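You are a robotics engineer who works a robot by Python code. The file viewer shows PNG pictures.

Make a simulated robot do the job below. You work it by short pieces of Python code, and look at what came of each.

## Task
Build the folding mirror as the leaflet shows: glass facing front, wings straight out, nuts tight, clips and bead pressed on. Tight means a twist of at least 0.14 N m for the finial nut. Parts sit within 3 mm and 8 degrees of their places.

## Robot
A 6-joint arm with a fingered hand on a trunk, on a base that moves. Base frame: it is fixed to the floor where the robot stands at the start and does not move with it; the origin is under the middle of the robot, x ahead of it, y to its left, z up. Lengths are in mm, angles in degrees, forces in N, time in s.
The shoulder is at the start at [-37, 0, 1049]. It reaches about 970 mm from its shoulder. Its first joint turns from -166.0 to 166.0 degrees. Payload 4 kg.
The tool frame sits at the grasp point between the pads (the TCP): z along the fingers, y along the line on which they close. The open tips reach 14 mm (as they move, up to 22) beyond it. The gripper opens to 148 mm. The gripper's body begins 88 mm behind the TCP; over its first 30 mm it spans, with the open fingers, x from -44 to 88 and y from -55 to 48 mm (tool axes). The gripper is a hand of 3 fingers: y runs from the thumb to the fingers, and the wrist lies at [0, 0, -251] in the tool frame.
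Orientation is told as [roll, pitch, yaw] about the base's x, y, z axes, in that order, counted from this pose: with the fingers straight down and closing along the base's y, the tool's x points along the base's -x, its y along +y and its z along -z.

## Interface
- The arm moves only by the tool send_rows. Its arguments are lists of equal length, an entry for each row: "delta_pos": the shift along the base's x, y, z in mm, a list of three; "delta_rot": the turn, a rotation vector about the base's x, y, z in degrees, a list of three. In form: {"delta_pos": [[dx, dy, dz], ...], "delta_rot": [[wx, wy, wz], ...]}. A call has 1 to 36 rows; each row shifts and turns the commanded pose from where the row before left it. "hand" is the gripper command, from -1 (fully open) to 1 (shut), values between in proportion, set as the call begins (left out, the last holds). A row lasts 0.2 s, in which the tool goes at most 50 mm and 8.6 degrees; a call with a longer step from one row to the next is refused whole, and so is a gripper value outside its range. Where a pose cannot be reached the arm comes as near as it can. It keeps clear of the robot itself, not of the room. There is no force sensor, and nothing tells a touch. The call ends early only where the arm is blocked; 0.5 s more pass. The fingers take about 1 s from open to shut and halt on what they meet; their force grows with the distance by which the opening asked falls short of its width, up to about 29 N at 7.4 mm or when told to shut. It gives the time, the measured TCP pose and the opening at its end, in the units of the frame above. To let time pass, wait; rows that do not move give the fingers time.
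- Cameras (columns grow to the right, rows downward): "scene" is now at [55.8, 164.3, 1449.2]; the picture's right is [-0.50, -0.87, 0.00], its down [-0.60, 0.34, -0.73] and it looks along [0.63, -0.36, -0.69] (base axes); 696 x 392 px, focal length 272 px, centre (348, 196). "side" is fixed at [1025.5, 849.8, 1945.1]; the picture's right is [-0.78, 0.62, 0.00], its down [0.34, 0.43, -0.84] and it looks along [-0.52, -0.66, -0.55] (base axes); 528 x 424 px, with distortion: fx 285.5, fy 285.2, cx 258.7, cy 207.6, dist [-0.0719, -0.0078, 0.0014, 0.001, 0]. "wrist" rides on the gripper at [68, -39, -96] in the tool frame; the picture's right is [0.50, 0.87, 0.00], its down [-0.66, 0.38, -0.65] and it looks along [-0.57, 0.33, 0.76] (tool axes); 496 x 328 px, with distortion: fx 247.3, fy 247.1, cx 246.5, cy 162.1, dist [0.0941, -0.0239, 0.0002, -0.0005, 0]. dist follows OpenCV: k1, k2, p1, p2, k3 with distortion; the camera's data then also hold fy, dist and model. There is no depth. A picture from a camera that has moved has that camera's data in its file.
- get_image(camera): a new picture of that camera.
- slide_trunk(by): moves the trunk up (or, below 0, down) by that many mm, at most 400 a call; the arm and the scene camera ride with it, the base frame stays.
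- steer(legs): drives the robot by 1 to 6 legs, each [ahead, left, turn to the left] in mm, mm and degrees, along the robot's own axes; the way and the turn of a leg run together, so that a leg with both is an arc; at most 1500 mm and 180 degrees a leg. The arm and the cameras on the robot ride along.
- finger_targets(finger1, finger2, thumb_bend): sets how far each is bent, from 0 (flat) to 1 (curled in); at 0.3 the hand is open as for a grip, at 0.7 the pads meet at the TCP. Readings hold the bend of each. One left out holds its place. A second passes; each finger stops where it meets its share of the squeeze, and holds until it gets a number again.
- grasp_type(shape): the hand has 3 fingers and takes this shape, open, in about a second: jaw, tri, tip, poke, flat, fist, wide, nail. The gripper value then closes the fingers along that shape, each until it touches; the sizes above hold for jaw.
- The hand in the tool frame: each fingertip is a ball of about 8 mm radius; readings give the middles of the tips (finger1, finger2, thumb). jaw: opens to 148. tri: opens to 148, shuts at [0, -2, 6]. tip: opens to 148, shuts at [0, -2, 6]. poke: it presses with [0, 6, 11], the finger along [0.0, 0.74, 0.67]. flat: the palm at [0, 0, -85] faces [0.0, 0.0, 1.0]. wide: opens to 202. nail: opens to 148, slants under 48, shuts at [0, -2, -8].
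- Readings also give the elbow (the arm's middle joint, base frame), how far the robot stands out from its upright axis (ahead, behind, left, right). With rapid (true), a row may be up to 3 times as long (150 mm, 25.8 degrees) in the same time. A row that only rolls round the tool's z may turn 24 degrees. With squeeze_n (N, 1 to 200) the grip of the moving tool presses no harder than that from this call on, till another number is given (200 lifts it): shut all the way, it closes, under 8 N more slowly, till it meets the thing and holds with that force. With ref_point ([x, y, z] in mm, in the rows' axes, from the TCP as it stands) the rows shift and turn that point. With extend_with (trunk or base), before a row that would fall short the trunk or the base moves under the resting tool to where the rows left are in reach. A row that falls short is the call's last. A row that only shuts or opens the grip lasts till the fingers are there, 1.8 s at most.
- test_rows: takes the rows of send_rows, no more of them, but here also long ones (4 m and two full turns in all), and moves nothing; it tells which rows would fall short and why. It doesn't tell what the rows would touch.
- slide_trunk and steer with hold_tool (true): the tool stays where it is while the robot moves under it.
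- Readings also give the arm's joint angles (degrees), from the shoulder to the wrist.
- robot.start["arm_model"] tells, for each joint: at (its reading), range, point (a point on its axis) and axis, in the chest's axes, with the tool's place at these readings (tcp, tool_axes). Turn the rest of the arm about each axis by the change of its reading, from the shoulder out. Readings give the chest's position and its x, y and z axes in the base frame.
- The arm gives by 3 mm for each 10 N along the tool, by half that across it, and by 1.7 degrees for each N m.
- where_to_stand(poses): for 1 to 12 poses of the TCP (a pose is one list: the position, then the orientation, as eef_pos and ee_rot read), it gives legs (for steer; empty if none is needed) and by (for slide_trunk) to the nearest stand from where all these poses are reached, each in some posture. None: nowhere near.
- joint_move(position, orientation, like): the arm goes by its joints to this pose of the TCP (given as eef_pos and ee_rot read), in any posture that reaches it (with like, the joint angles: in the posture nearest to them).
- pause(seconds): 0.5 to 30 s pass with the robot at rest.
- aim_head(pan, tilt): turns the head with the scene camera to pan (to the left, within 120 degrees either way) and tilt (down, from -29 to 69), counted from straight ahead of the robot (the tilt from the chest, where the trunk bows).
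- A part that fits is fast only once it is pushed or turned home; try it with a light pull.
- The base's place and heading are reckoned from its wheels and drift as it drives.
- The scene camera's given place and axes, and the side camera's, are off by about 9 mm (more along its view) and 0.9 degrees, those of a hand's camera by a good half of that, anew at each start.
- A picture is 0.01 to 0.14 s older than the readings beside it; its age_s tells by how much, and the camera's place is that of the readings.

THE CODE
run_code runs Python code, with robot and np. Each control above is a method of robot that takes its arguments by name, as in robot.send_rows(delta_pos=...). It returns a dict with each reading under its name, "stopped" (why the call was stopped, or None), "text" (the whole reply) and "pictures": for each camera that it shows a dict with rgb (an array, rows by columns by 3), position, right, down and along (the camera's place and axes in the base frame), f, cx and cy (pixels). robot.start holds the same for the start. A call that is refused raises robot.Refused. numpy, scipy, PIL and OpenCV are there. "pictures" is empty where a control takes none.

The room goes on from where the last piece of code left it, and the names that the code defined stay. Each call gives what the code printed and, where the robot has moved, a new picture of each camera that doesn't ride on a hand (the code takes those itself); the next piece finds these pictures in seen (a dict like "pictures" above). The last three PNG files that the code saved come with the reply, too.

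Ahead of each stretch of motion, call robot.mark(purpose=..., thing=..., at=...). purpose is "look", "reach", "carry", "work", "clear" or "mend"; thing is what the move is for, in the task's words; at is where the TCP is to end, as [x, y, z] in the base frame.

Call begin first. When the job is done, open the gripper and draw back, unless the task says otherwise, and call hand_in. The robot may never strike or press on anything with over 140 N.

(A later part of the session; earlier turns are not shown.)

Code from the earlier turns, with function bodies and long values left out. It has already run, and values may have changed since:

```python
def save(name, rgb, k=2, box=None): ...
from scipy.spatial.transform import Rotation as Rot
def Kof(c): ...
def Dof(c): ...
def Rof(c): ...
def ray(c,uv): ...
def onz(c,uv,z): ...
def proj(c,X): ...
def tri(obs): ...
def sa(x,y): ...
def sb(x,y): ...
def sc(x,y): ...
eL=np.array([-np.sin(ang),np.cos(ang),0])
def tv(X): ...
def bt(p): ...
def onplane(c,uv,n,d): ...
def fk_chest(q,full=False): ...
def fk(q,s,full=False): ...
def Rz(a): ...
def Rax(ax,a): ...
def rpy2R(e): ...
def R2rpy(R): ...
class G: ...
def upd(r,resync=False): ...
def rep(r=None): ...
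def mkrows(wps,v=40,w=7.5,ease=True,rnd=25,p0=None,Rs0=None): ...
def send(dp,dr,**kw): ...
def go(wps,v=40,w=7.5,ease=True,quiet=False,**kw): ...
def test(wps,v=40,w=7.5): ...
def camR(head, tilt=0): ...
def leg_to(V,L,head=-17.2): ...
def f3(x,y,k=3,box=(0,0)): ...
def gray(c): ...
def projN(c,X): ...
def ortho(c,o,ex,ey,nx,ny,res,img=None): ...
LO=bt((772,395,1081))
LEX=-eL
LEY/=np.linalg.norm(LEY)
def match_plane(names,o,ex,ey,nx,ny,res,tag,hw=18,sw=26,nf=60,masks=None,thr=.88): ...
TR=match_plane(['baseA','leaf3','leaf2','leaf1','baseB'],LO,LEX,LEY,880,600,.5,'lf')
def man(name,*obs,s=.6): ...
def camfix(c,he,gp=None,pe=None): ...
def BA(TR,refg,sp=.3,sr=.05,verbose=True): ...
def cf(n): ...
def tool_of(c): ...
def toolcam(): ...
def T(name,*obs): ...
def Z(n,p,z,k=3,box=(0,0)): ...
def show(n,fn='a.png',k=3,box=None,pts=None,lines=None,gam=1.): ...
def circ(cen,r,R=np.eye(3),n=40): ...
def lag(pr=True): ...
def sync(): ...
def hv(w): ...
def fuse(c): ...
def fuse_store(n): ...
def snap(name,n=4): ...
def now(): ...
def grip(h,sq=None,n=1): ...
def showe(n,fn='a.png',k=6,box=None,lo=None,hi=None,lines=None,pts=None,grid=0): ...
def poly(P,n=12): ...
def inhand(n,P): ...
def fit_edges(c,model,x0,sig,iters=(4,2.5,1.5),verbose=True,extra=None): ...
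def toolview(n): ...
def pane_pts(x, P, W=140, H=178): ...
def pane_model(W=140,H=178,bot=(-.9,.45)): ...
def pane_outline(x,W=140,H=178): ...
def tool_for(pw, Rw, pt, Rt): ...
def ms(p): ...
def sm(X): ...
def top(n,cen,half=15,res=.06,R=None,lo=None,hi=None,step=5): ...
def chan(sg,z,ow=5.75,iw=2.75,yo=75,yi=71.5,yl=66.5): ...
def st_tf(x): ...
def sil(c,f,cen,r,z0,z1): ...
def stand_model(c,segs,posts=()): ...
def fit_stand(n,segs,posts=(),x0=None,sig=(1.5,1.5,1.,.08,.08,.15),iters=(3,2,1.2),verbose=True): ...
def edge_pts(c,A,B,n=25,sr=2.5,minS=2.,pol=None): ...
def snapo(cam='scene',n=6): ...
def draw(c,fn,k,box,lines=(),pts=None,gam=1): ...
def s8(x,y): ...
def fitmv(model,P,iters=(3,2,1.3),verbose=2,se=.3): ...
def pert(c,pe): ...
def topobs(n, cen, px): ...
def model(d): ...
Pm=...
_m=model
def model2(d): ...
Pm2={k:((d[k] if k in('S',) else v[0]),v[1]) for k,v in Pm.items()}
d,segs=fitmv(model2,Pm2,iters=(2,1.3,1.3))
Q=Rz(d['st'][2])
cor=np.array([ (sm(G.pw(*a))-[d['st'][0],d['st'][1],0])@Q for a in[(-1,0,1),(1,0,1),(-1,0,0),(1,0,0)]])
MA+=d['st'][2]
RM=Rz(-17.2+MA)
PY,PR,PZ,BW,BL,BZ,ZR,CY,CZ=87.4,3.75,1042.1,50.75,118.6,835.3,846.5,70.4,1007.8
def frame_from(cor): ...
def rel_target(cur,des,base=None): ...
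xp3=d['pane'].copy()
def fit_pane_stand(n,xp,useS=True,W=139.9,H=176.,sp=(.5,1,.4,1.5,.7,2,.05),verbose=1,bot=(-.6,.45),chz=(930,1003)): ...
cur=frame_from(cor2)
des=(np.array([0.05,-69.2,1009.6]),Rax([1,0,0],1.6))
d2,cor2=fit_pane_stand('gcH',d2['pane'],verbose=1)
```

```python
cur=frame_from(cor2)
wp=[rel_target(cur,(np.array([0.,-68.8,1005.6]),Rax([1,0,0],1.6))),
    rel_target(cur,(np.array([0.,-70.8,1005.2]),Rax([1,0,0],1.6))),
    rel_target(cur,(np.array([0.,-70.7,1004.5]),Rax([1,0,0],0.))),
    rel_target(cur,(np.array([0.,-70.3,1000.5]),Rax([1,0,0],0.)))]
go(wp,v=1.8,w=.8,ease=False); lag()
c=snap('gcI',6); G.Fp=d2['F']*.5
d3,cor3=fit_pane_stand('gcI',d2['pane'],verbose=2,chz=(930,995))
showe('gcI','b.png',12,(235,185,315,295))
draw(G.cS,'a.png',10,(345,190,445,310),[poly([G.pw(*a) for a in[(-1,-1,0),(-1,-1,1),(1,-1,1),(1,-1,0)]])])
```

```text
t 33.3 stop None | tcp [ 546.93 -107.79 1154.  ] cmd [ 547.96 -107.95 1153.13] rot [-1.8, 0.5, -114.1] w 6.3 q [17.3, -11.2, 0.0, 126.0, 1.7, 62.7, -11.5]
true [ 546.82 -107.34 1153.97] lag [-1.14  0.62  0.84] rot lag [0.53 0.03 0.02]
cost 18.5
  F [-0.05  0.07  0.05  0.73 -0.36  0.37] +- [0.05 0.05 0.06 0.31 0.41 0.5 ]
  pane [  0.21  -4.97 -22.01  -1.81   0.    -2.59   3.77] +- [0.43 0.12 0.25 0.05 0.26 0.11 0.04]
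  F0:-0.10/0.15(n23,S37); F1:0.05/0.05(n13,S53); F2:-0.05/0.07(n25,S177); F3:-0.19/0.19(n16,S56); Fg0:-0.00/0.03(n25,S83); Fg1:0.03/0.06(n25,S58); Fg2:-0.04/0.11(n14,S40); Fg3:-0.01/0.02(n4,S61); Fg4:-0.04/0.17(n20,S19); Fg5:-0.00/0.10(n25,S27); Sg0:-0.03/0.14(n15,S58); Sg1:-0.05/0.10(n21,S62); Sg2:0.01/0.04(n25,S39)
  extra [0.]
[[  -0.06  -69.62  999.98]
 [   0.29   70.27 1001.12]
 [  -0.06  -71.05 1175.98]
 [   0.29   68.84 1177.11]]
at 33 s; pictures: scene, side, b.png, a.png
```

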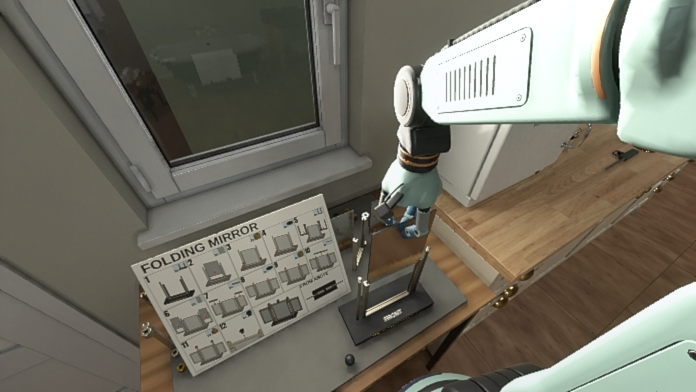

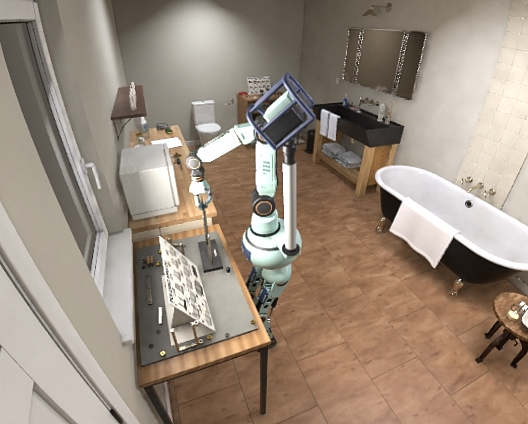

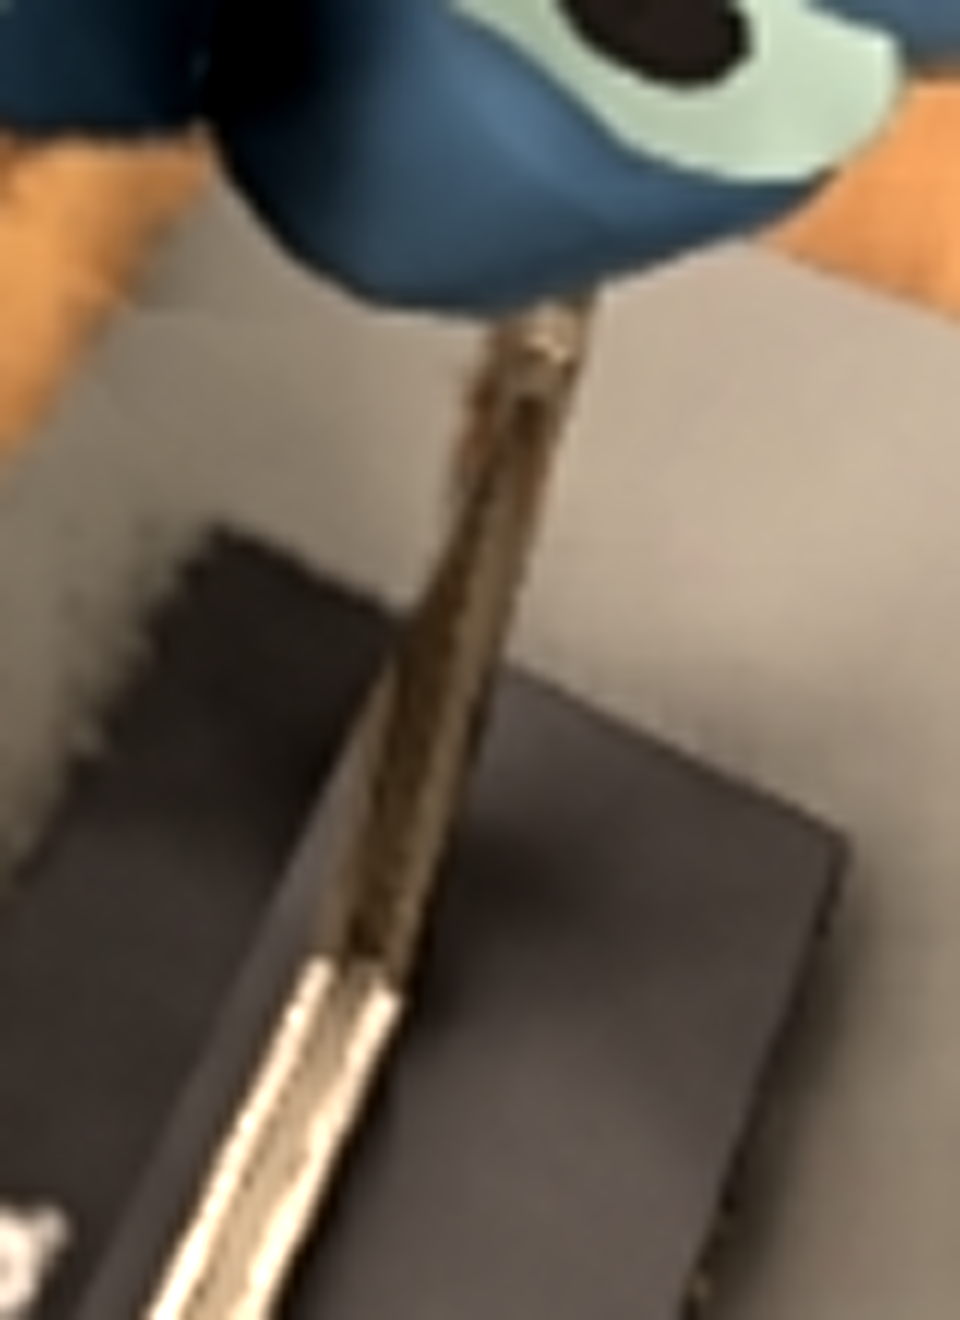

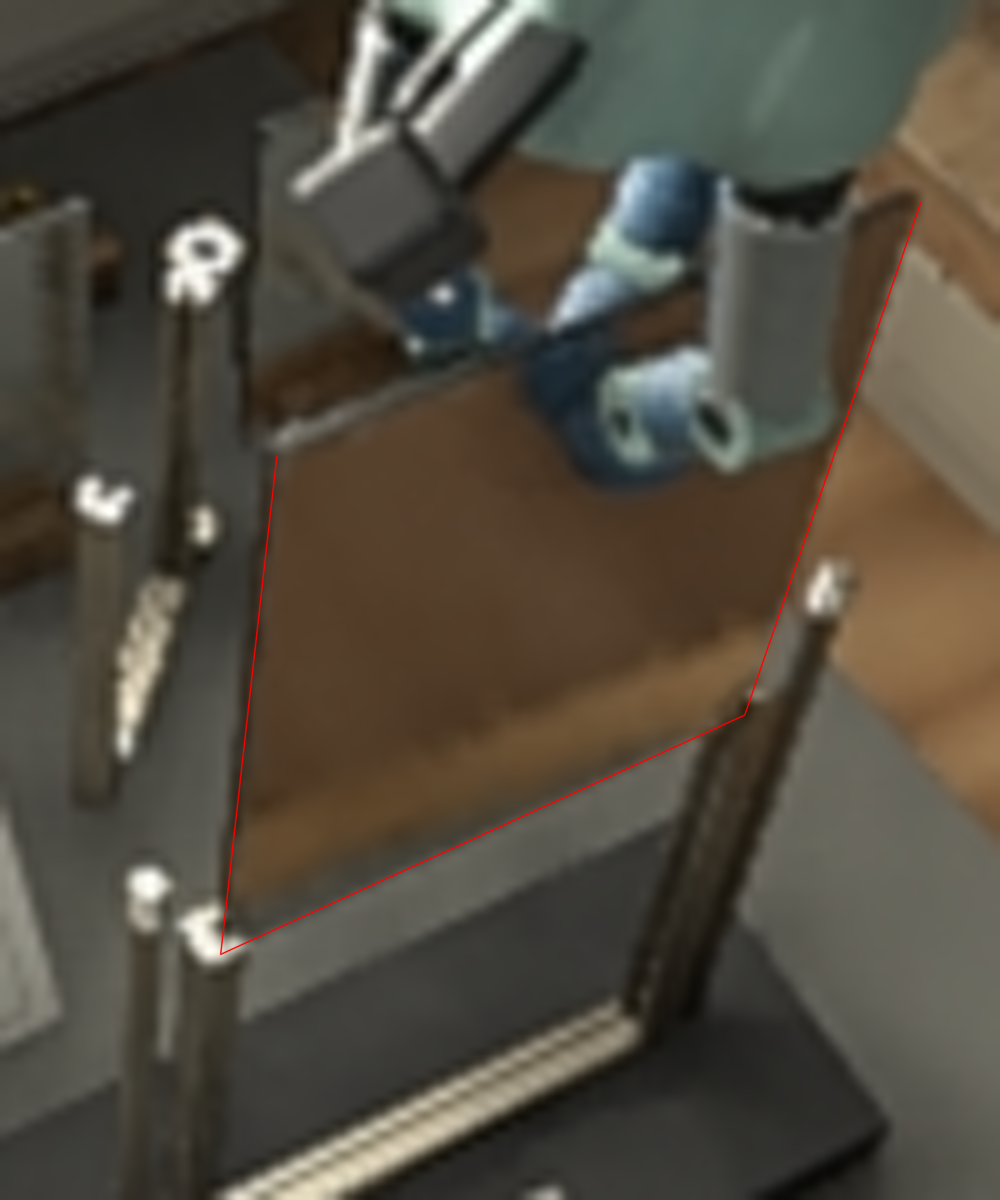

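```python
cur=frame_from(cor3)
w1=rel_target(cur,(np.array([0.,-69.9,988]),np.eye(3))); w2=rel_target(cur,(np.array([0.,-69.9,853]),np.eye(3))); w3=rel_target(cur,(np.array([0.,-69.9,841.5]),np.eye(3)))
go([w1+(6,),w2+(16,),w3+(4,)],ease=False); lag()
c=snap('gcJ',6)
xq=fit_edges(toolview('gcJ'),lambda x:pane_model(139.9,176)(x)[:5],d3['pane'],[.5,1,1.5,1,1,2,.05],verbose=False); print(xq-d3['pane'])
show('gcJ',gam=.8); print(G.s['fingertips'])
```

```text
t 36.4 stop None | tcp [ 546.97 -106.21  996.1 ] cmd [ 547.92 -106.97  994.09] rot [-1.5, -0.1, -114.0] w 6.6 q [15.9, 5.9, 0.0, 139.1, 1.7, 32.1, -10.6]
true [ 547.14 -106.63  995.82] lag [-0.79  0.35  1.74] rot lag [ 0.42 -0.18 -0.09]
[ 0.01  0.29  0.39  0.11 -0.04 -0.01 -0.01]
[[6.6, 4.3, 2.5], [-3.8, 4.4, 4.4], [-0.3, -10.1, 4.9]]
at 36 s; pictures: scene, side, a.png
```

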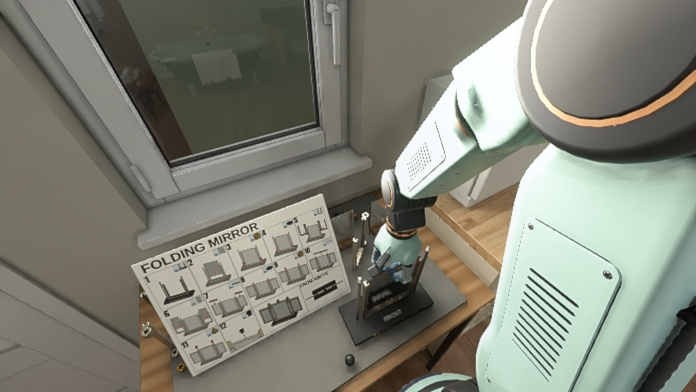

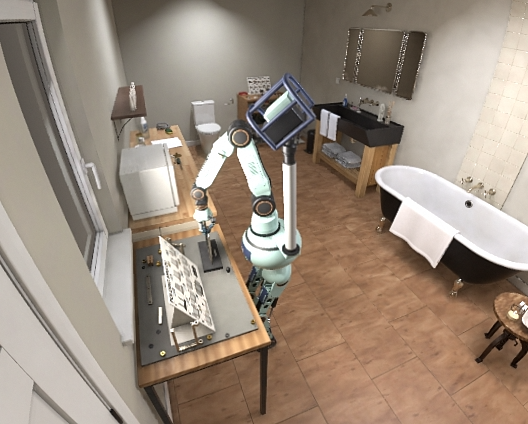

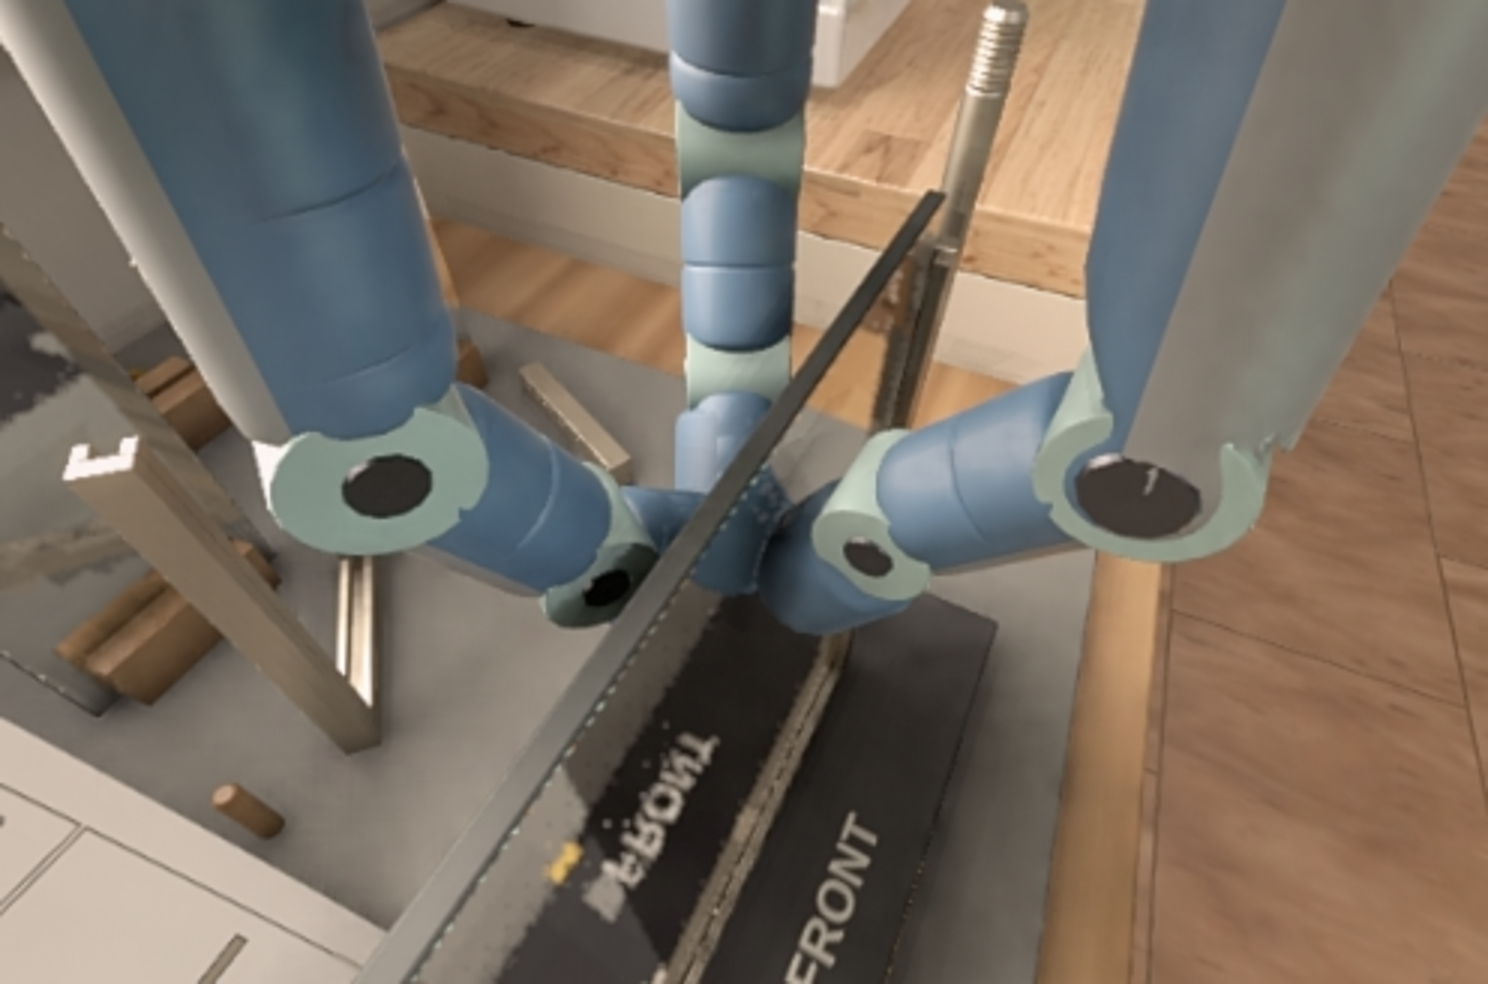

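```python
robot.mark(purpose='clear',thing='centre glass',at=(G.p+[0,0,90]).tolist())
grip(hv(44))
c=snap('gcK',6); show('gcK',gam=.8)
for nm,p in[('spFL',(463,385,822)),('wash1',(588,408,815)),('sp2',(662,390,822))]:
    for hd in(0,40):
        wp=[(G.p+[0,0,100],None),(bt((p[0],p[1],1000)),camR(hd,0)),(bt(p),None)]
        print(nm,hd); test(wp,v=48,w=8.5)
```

```text
t 37.6 stop None | tcp [ 546.59 -106.01  995.8 ] cmd [ 547.92 -106.97  994.09] rot [-1.5, -0.1, -114.0] w 44.1 q [15.9, 5.9, 0.0, 139.2, 1.7, 32.0, -10.6]
[[25.1, 13.8, 6.1], [-26.2, 15.0, 6.6], [0.5, -29.9, 6.4]] [0.59, 0.58, 0.58]
spFL 0
18 every row is in reach
fingertips at the last pose, as now bent (base frame): [[548.0, 260.0, 817.0], [583.0, 223.0, 817.0], [533.0, 211.0, 817.0]]
spFL 40
20 every row is in reach
fingertips at the last pose, as now bent (base frame): [[532.0, 249.0, 817.0], [583.0, 244.0, 817.0], [552.0, 203.0, 817.0]]
wash1 0
19 every row is in reach
fingertips at the last pose, as now bent (base frame): [[674.0, 245.0, 810.0], [710.0, 208.0, 810.0], [659.0, 196.0, 810.0]]
wash1 40
21 every row is in reach
fingertips at the last pose, as now bent (base frame): [[658.0, 234.0, 810.0], [709.0, 228.0, 810.0], [678.0, 187.0, 810.0]]
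sp2 0
19 every row is in reach
fingertips at the last pose, as now bent (base frame): [[740.0, 206.0, 816.0], [776.0, 169.0, 816.0], [725.0, 157.0, 816.0]]
sp2 40
20 every row is in reach
fingertips at the last pose, as now bent (base frame): [[723.0, 195.0, 817.0], [774.0, 190.0, 817.0], [743.0, 148.0, 817.0]]
at 38 s; pictures: scene, side, a.png
```

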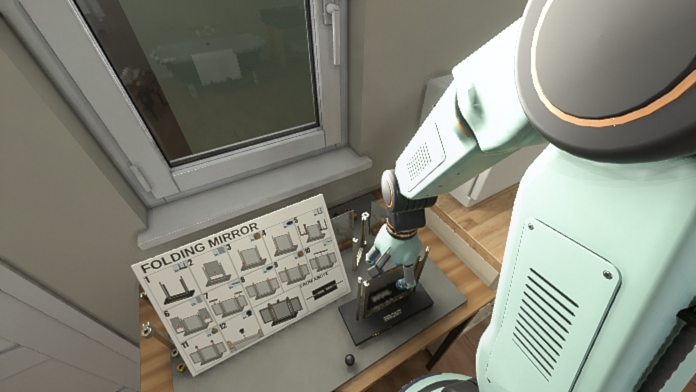

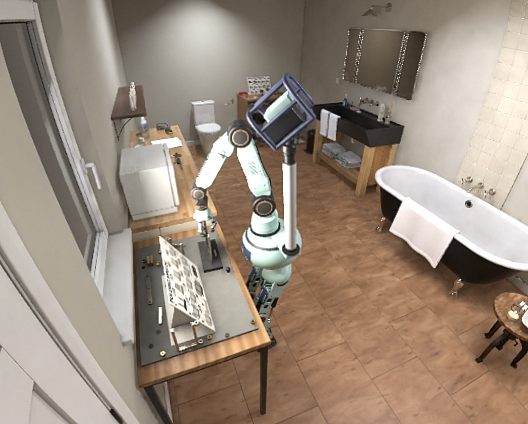

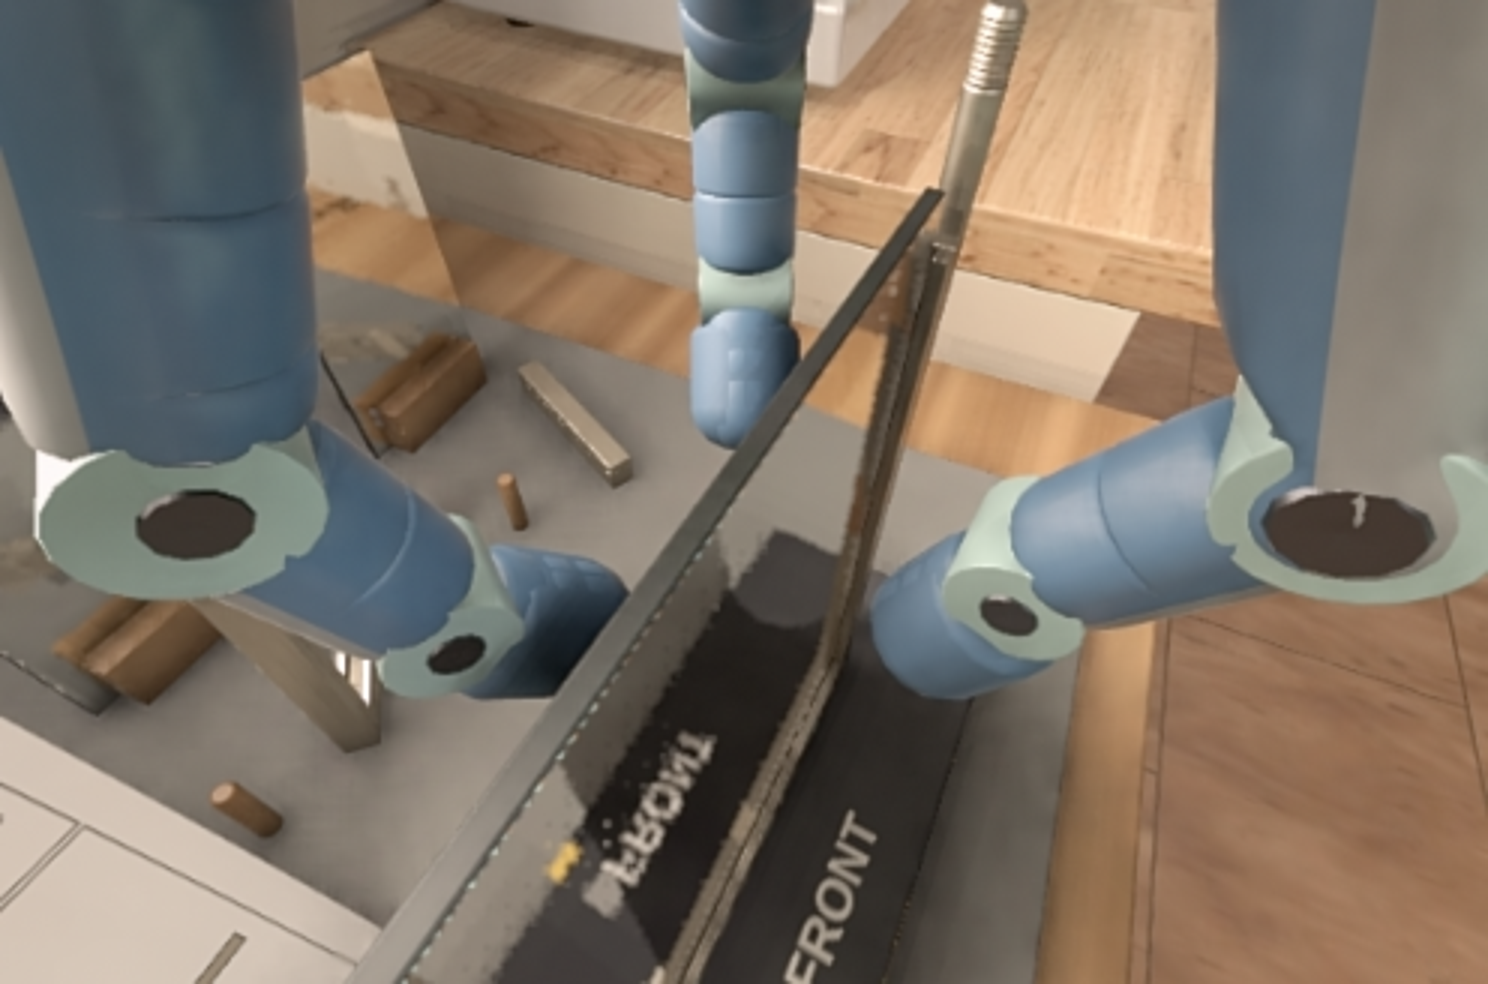

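```python
sync()
robot.mark(purpose='reach',thing='spacer',at=bt((463,385,826)).tolist())
R1=camR(0,0)
wp=[(G.p+[0,0,70],None,30),(bt((535,-40,1085)),camR(-55,0),45),(bt((500,120,1050)),camR(-30,0),48),(bt((470,380,940)),R1,48)]
test(wp)
go(wp,w=8.3,hand=hv(56)); lag()
c=snap('spA'); show('spA',gam=.9)
```

```text
true [ 546.75 -106.43  995.52] lag [-1.17  0.54  1.44] rot lag [ 0.42 -0.17 -0.1 ]
15 every row is in reach
fingertips at the last pose, as now bent (base frame): [[554.0, 252.0, 933.0], [590.0, 216.0, 933.0], [539.0, 204.0, 933.0]]
t 41.1 stop None | tcp [469.51 379.72 938.9 ] cmd [470. 380. 940.] rot [-0.5, -0.3, -46.9] w 55.9 q [-62.4, 30.7, 0.0, 113.6, -7.6, 34.2, 8.0]
true [469.28 379.43 939.56] lag [-0.72 -0.57 -0.44] rot lag [-0.48  0.05  0.17]
at 41 s; pictures: scene, side, a.png
```

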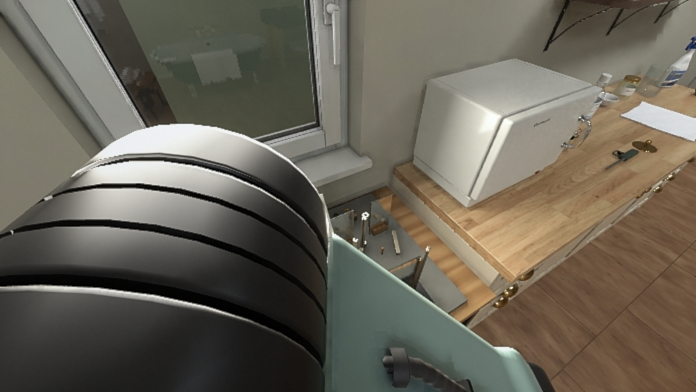

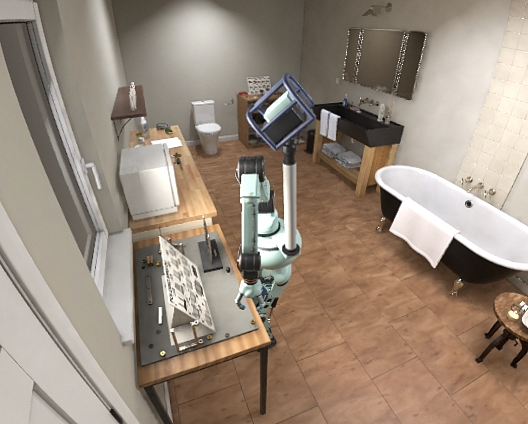

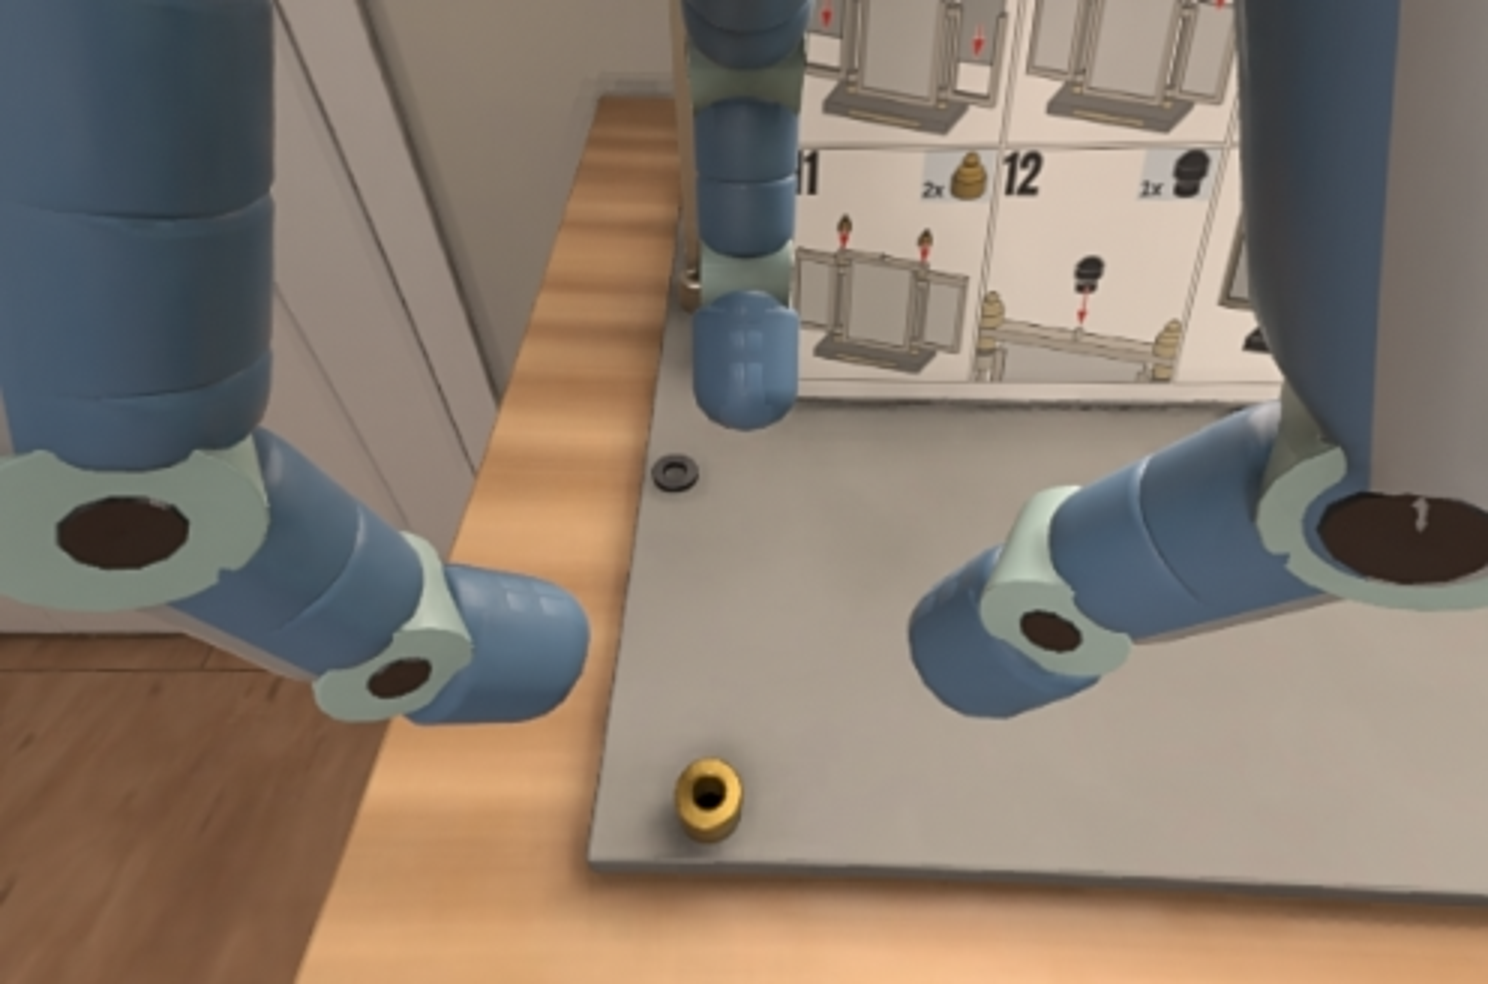

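```python
q=Z('spA',(709,793),828); print(q, Z('spA',(676,471),815), Z('spA',(589,861),813))
sync()
go([(bt((q[0]-6,q[1],862)),R1)],v=30); lag()
c=snap('spB'); show('spB',gam=.9)
```

```text
[466.27 387.29 828.  ] [593.63 405.45 815.  ] [454.16 419.08 813.  ]
true [469.28 379.43 939.56] lag [-0.72 -0.57 -0.44] rot lag [-0.48  0.05  0.17]
t 42.5 stop None | tcp [458.33 387.77 864.  ] cmd [460.27 387.29 862.  ] rot [0.0, -0.1, -46.8] w 55.9 q [-63.3, 40.4, 0.0, 113.4, -10.3, 24.4, 11.9]
true [458.8  387.34 863.05] lag [-1.47  0.05  1.05] rot lag [ 0.02 -0.14  0.18]
at 43 s; pictures: scene, side, a.png
```

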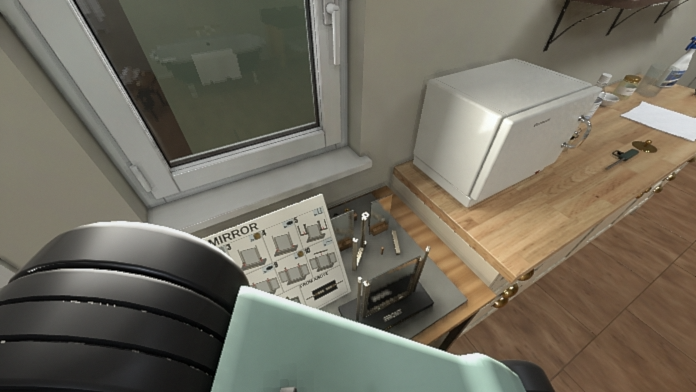

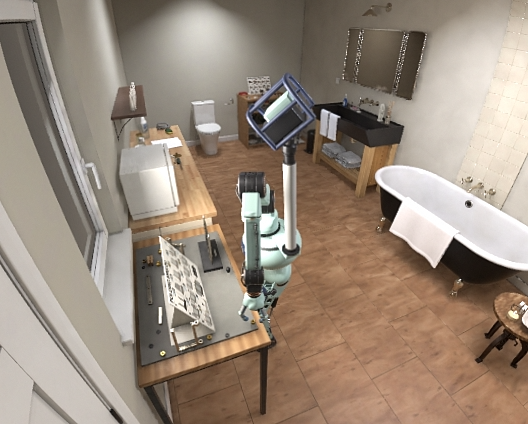

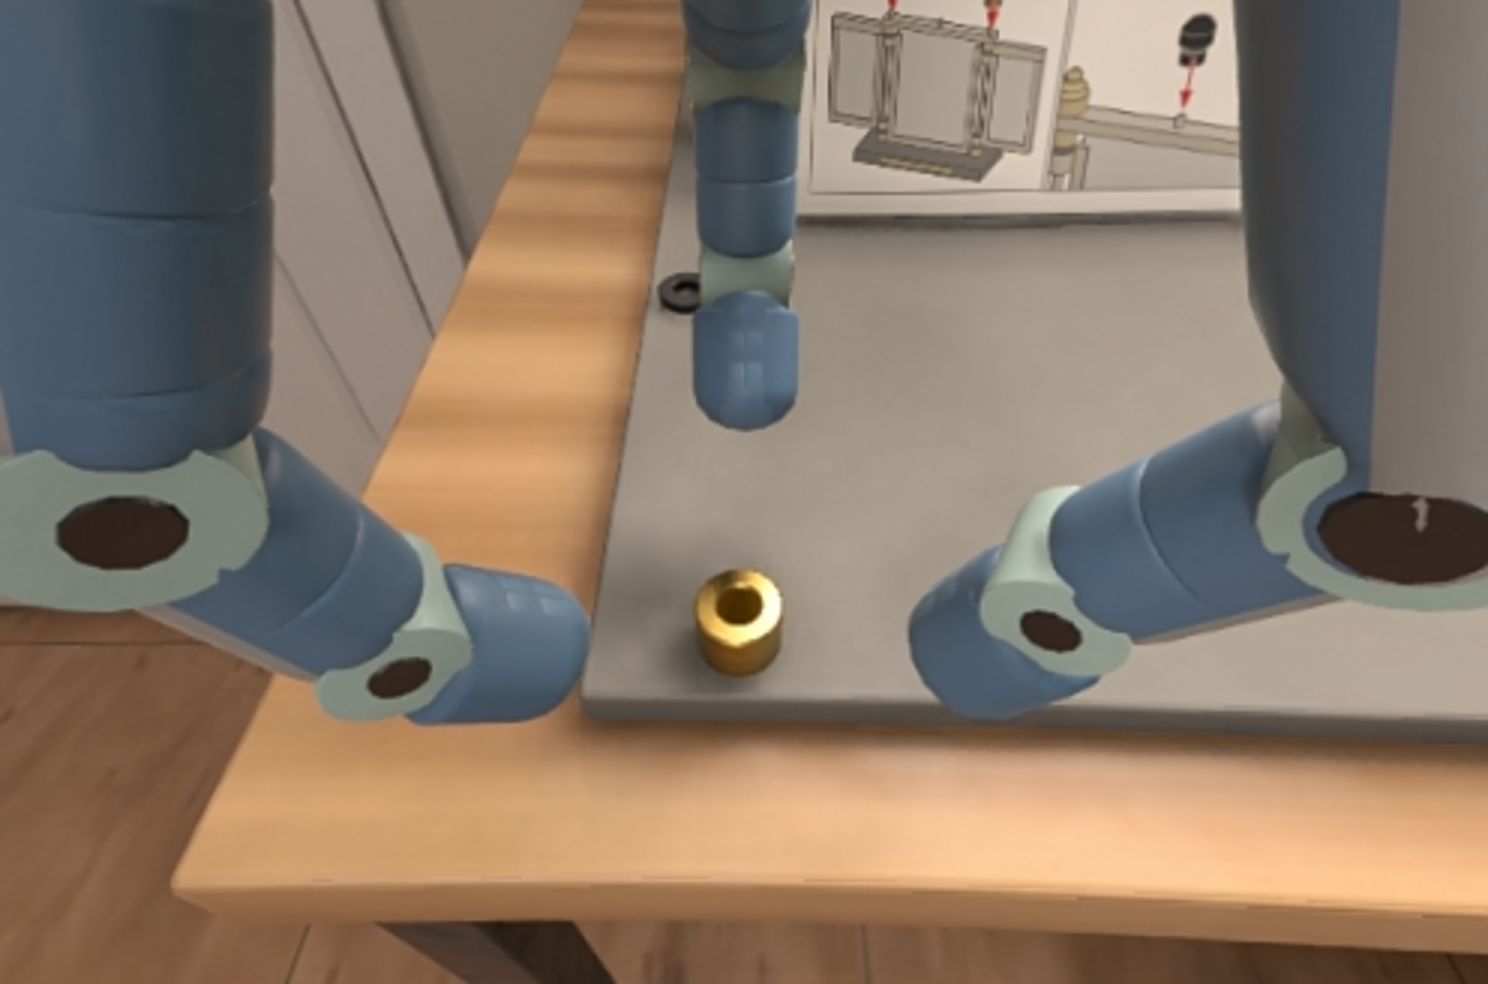

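```python
FM2=np.ones((328,496),np.uint8); FM2[:,:98]=0; FM2[:,408:]=0; FM2[:148,224:272]=0; FM2[135:245,:202]=0; FM2[130:245,298:]=0
FM2=FM2[::-1,::-1].astype(np.float32).copy()
TR.update(match_plane(['spB','spA','leaf1'],LO+eL*10,LEX,LEY,400,620,.5,'lg',masks=dict(spA=FM2,spB=FM2),nf=25))
man('matFL',('spA',(589,861)),('spB',(581,697)))
man('sp1',('spA',(709,793)),('spB',(739,606)))
man('wash1',('spA',(676,470)),('spB',(684,290)))
man('postR',('gcK',(1005,5)),s=1.)
man('baseFR',('gcJ',(997,623)),('baseB',(994,829)),('gcF',(913,781)))
man('peg1',('gcK',(506,482)));man('peg2',('gcK',(225,795)));man('wingTip',('gcJ',(103,458)),('gcF',(402,755)))
man('matFR',('gcF',(1001,681)),('baseB',(1211,876)))
he,CS,XS=BA(TR,1,.4,.05); G.he=he
for k in['matFL','sp1','wash1','postR','postL','baseFR','matFR','matBR','wingTip','wingFoot','peg1']: print(k,tv(XS[k]))
print(toolcam()['position'])
showe('spB','a.png',20,(222,180,272,235),lines=[circ(XS['sp1'],9),circ(XS['sp1'],4.5),circ(XS['sp1']-[0,0,15],9)])
```

```text
cost 134.7739434276428 n 355
he [-0.05  0.17 -0.15  0.22 -0.21  8.62] +- [0.09 0.07 0.06 0.59 0.68 0.83]
grp {0: array([ 0.17, -0.31,  0.12])}
baseA [-0.03  0.01 -0.01 -0.13 -0.43 -0.08] rms 0.33
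baseB [ 0.04 -0.    0.01  0.08  0.45 -0.08] rms 0.19
gcA [-0.02 -0.04  0.    0.28 -0.15  0.12] rms 0.23
gcB [ 0.    0.03 -0.03 -0.52  0.19 -0.18] rms 0.29
gcF [ 0.02  0.01 -0.01 -0.13  0.07 -0.11] rms 0.32
gcJ [-0.01 -0.01  0.01  0.11 -0.06  0.02] rms 0.16
gcK [-0.01  0.01  0.    0.   -0.08 -0.01] rms 0.22
leaf1 [-0.01 -0.01  0.01  0.1   0.24  0.09] rms 0.03
leaf2 [ 0.03 -0.01 -0.01 -0.1  -0.24  0.04] rms 0.04
leaf3 [ 0.    0.    0.01  0.39  0.13 -0.26] rms 0.05
rearA [-0.01  0.    0.03  0.13 -0.12  0.36] rms 0.3
spA [ 0.02  0.01 -0.   -0.16  0.19 -0.06] rms 0.11
spB [-0.01 -0.01 -0.01 -0.03 -0.19  0.15] rms 0.11
matFL [454.84 420.69 810.61]
sp1 [467.24 388.49 825.14]
wash1 [595.95 407.2  813.19]
postR [ 536.97 -192.62 1041.29]
postL [ 550.12  -18.07 1042.11]
baseFR [ 484.3  -219.65  832.49]
matFR [ 448.51 -313.91  816.91]
matBR [ 948.26 -325.88  806.78]
wingTip [687.41 -91.4  962.57]
wingFoot [681.62 -92.46 814.53]
peg1 [ 692.55 -196.07  842.38]
[ 63.36 -36.27 -90.14]
at 43 s; pictures: a.png
```

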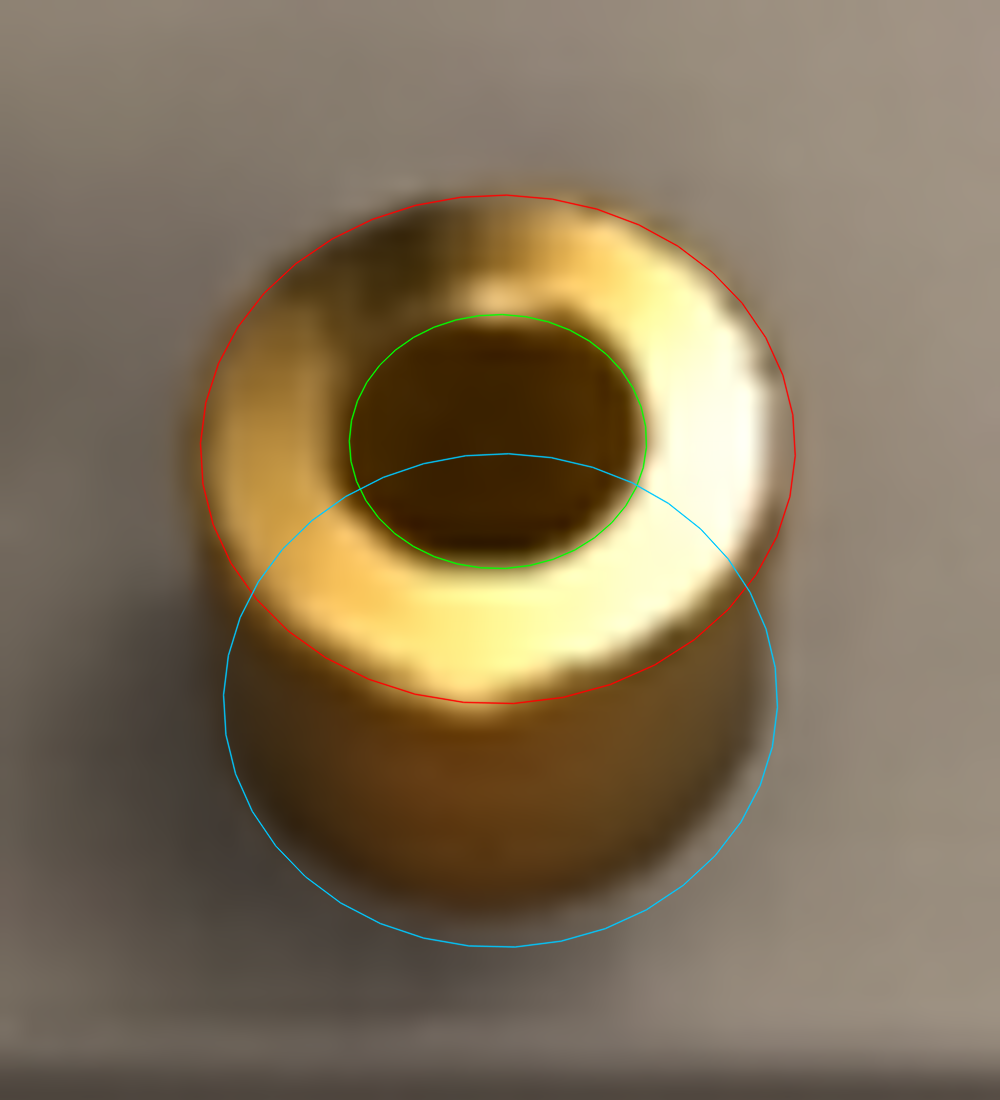

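```python
sync()
pg=bt((467.3,388.7,826.3))
go([(pg+[0,0,14],R1,16),(pg,R1,9)],hand=hv(40),ease=False); lag()
grip(1,12); lag()
c=snap('spC'); show('spC',gam=.9)
```

```text
true [458.8  387.34 863.05] lag [-1.47  0.05  1.05] rot lag [ 0.02 -0.14  0.18]
t 43.8 stop None | tcp [468.74 389.64 826.9 ] cmd [467.3 388.7 826.3] rot [0.1, -0.1, -46.8] w 39.5 q [-61.9, 45.9, 0.0, 110.8, -11.5, 21.4, 11.9]
true [468.86 389.28 826.47] lag [1.56 0.58 0.17] rot lag [ 0.09 -0.11  0.13]
t 44.5 stop None | tcp [469.47 389.65 827.6 ] cmd [467.3 388.7 826.3] rot [0.4, -0.1, -46.8] w 24.0 q [-62.0, 45.7, 0.0, 110.9, -11.6, 21.4, 12.0]
[[17.9, 10.4, 6.4], [-17.3, 10.1, 5.9], [0.1, -19.7, 5.8]] [0.63, 0.63, 0.64]
true [469.68 390.34 827.21] lag [2.38 1.64 0.91] rot lag [ 0.23 -0.23  0.18]
at 44 s; pictures: scene, side, a.png
```

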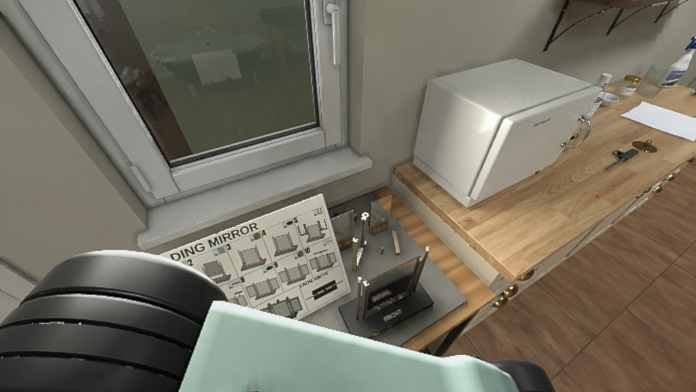

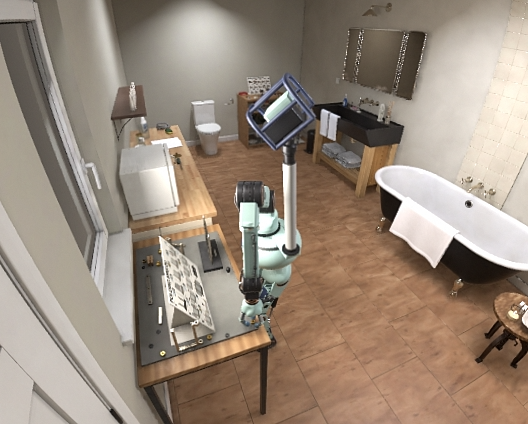

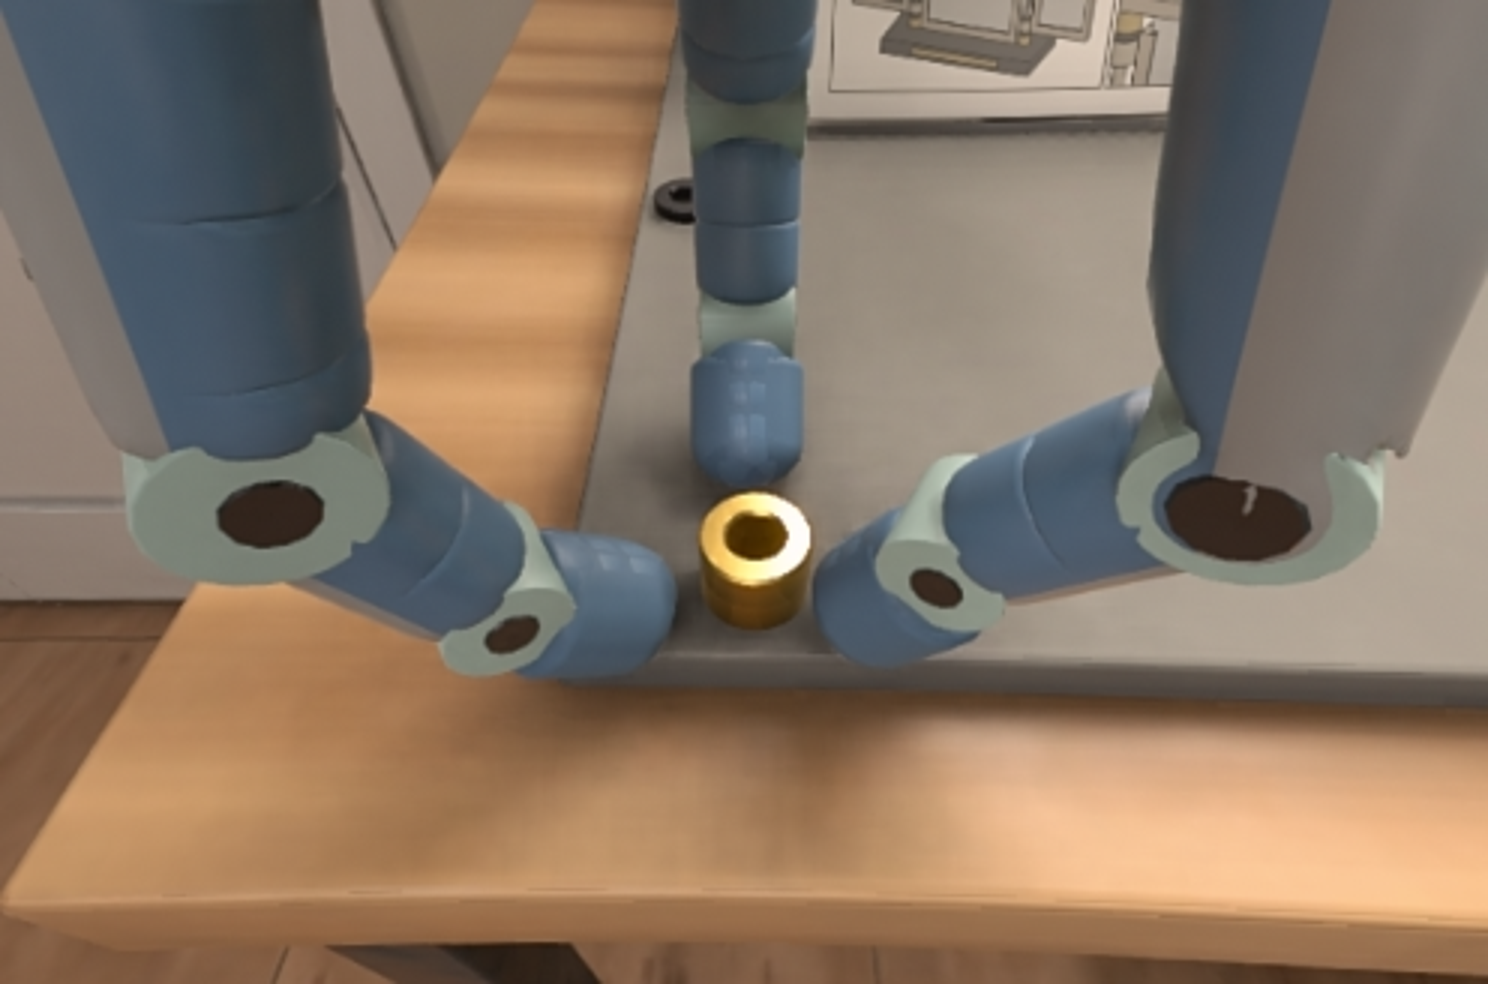

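```python
robot.mark(purpose='mend',thing='spacer',at=(G.p+bt((-1,-.5,2.5))).tolist())
send([bt((-1,-.5,2.5)),[0,0,0],[0,0,0]],[[0,0,0]]*3,hand=1); rep(); lag(); print(G.s['fingertips'])
c=snap('spD'); show('spD',gam=.9)
```

```text
t 45.6 stop None | tcp [467.8  388.61 827.8 ] cmd [466.3 388.2 828.8] rot [0.3, -0.1, -46.8] w 15.1 q [-62.0, 45.5, 0.0, 111.2, -11.6, 21.3, 12.0]
true [468.17 388.77 827.64] lag [ 1.87  0.57 -1.16] rot lag [ 0.14 -0.14  0.16]
[[13.6, 6.7, 4.3], [-12.3, 6.0, 4.9], [-0.1, -13.0, 4.4]]
at 46 s; pictures: scene, side, a.png
```

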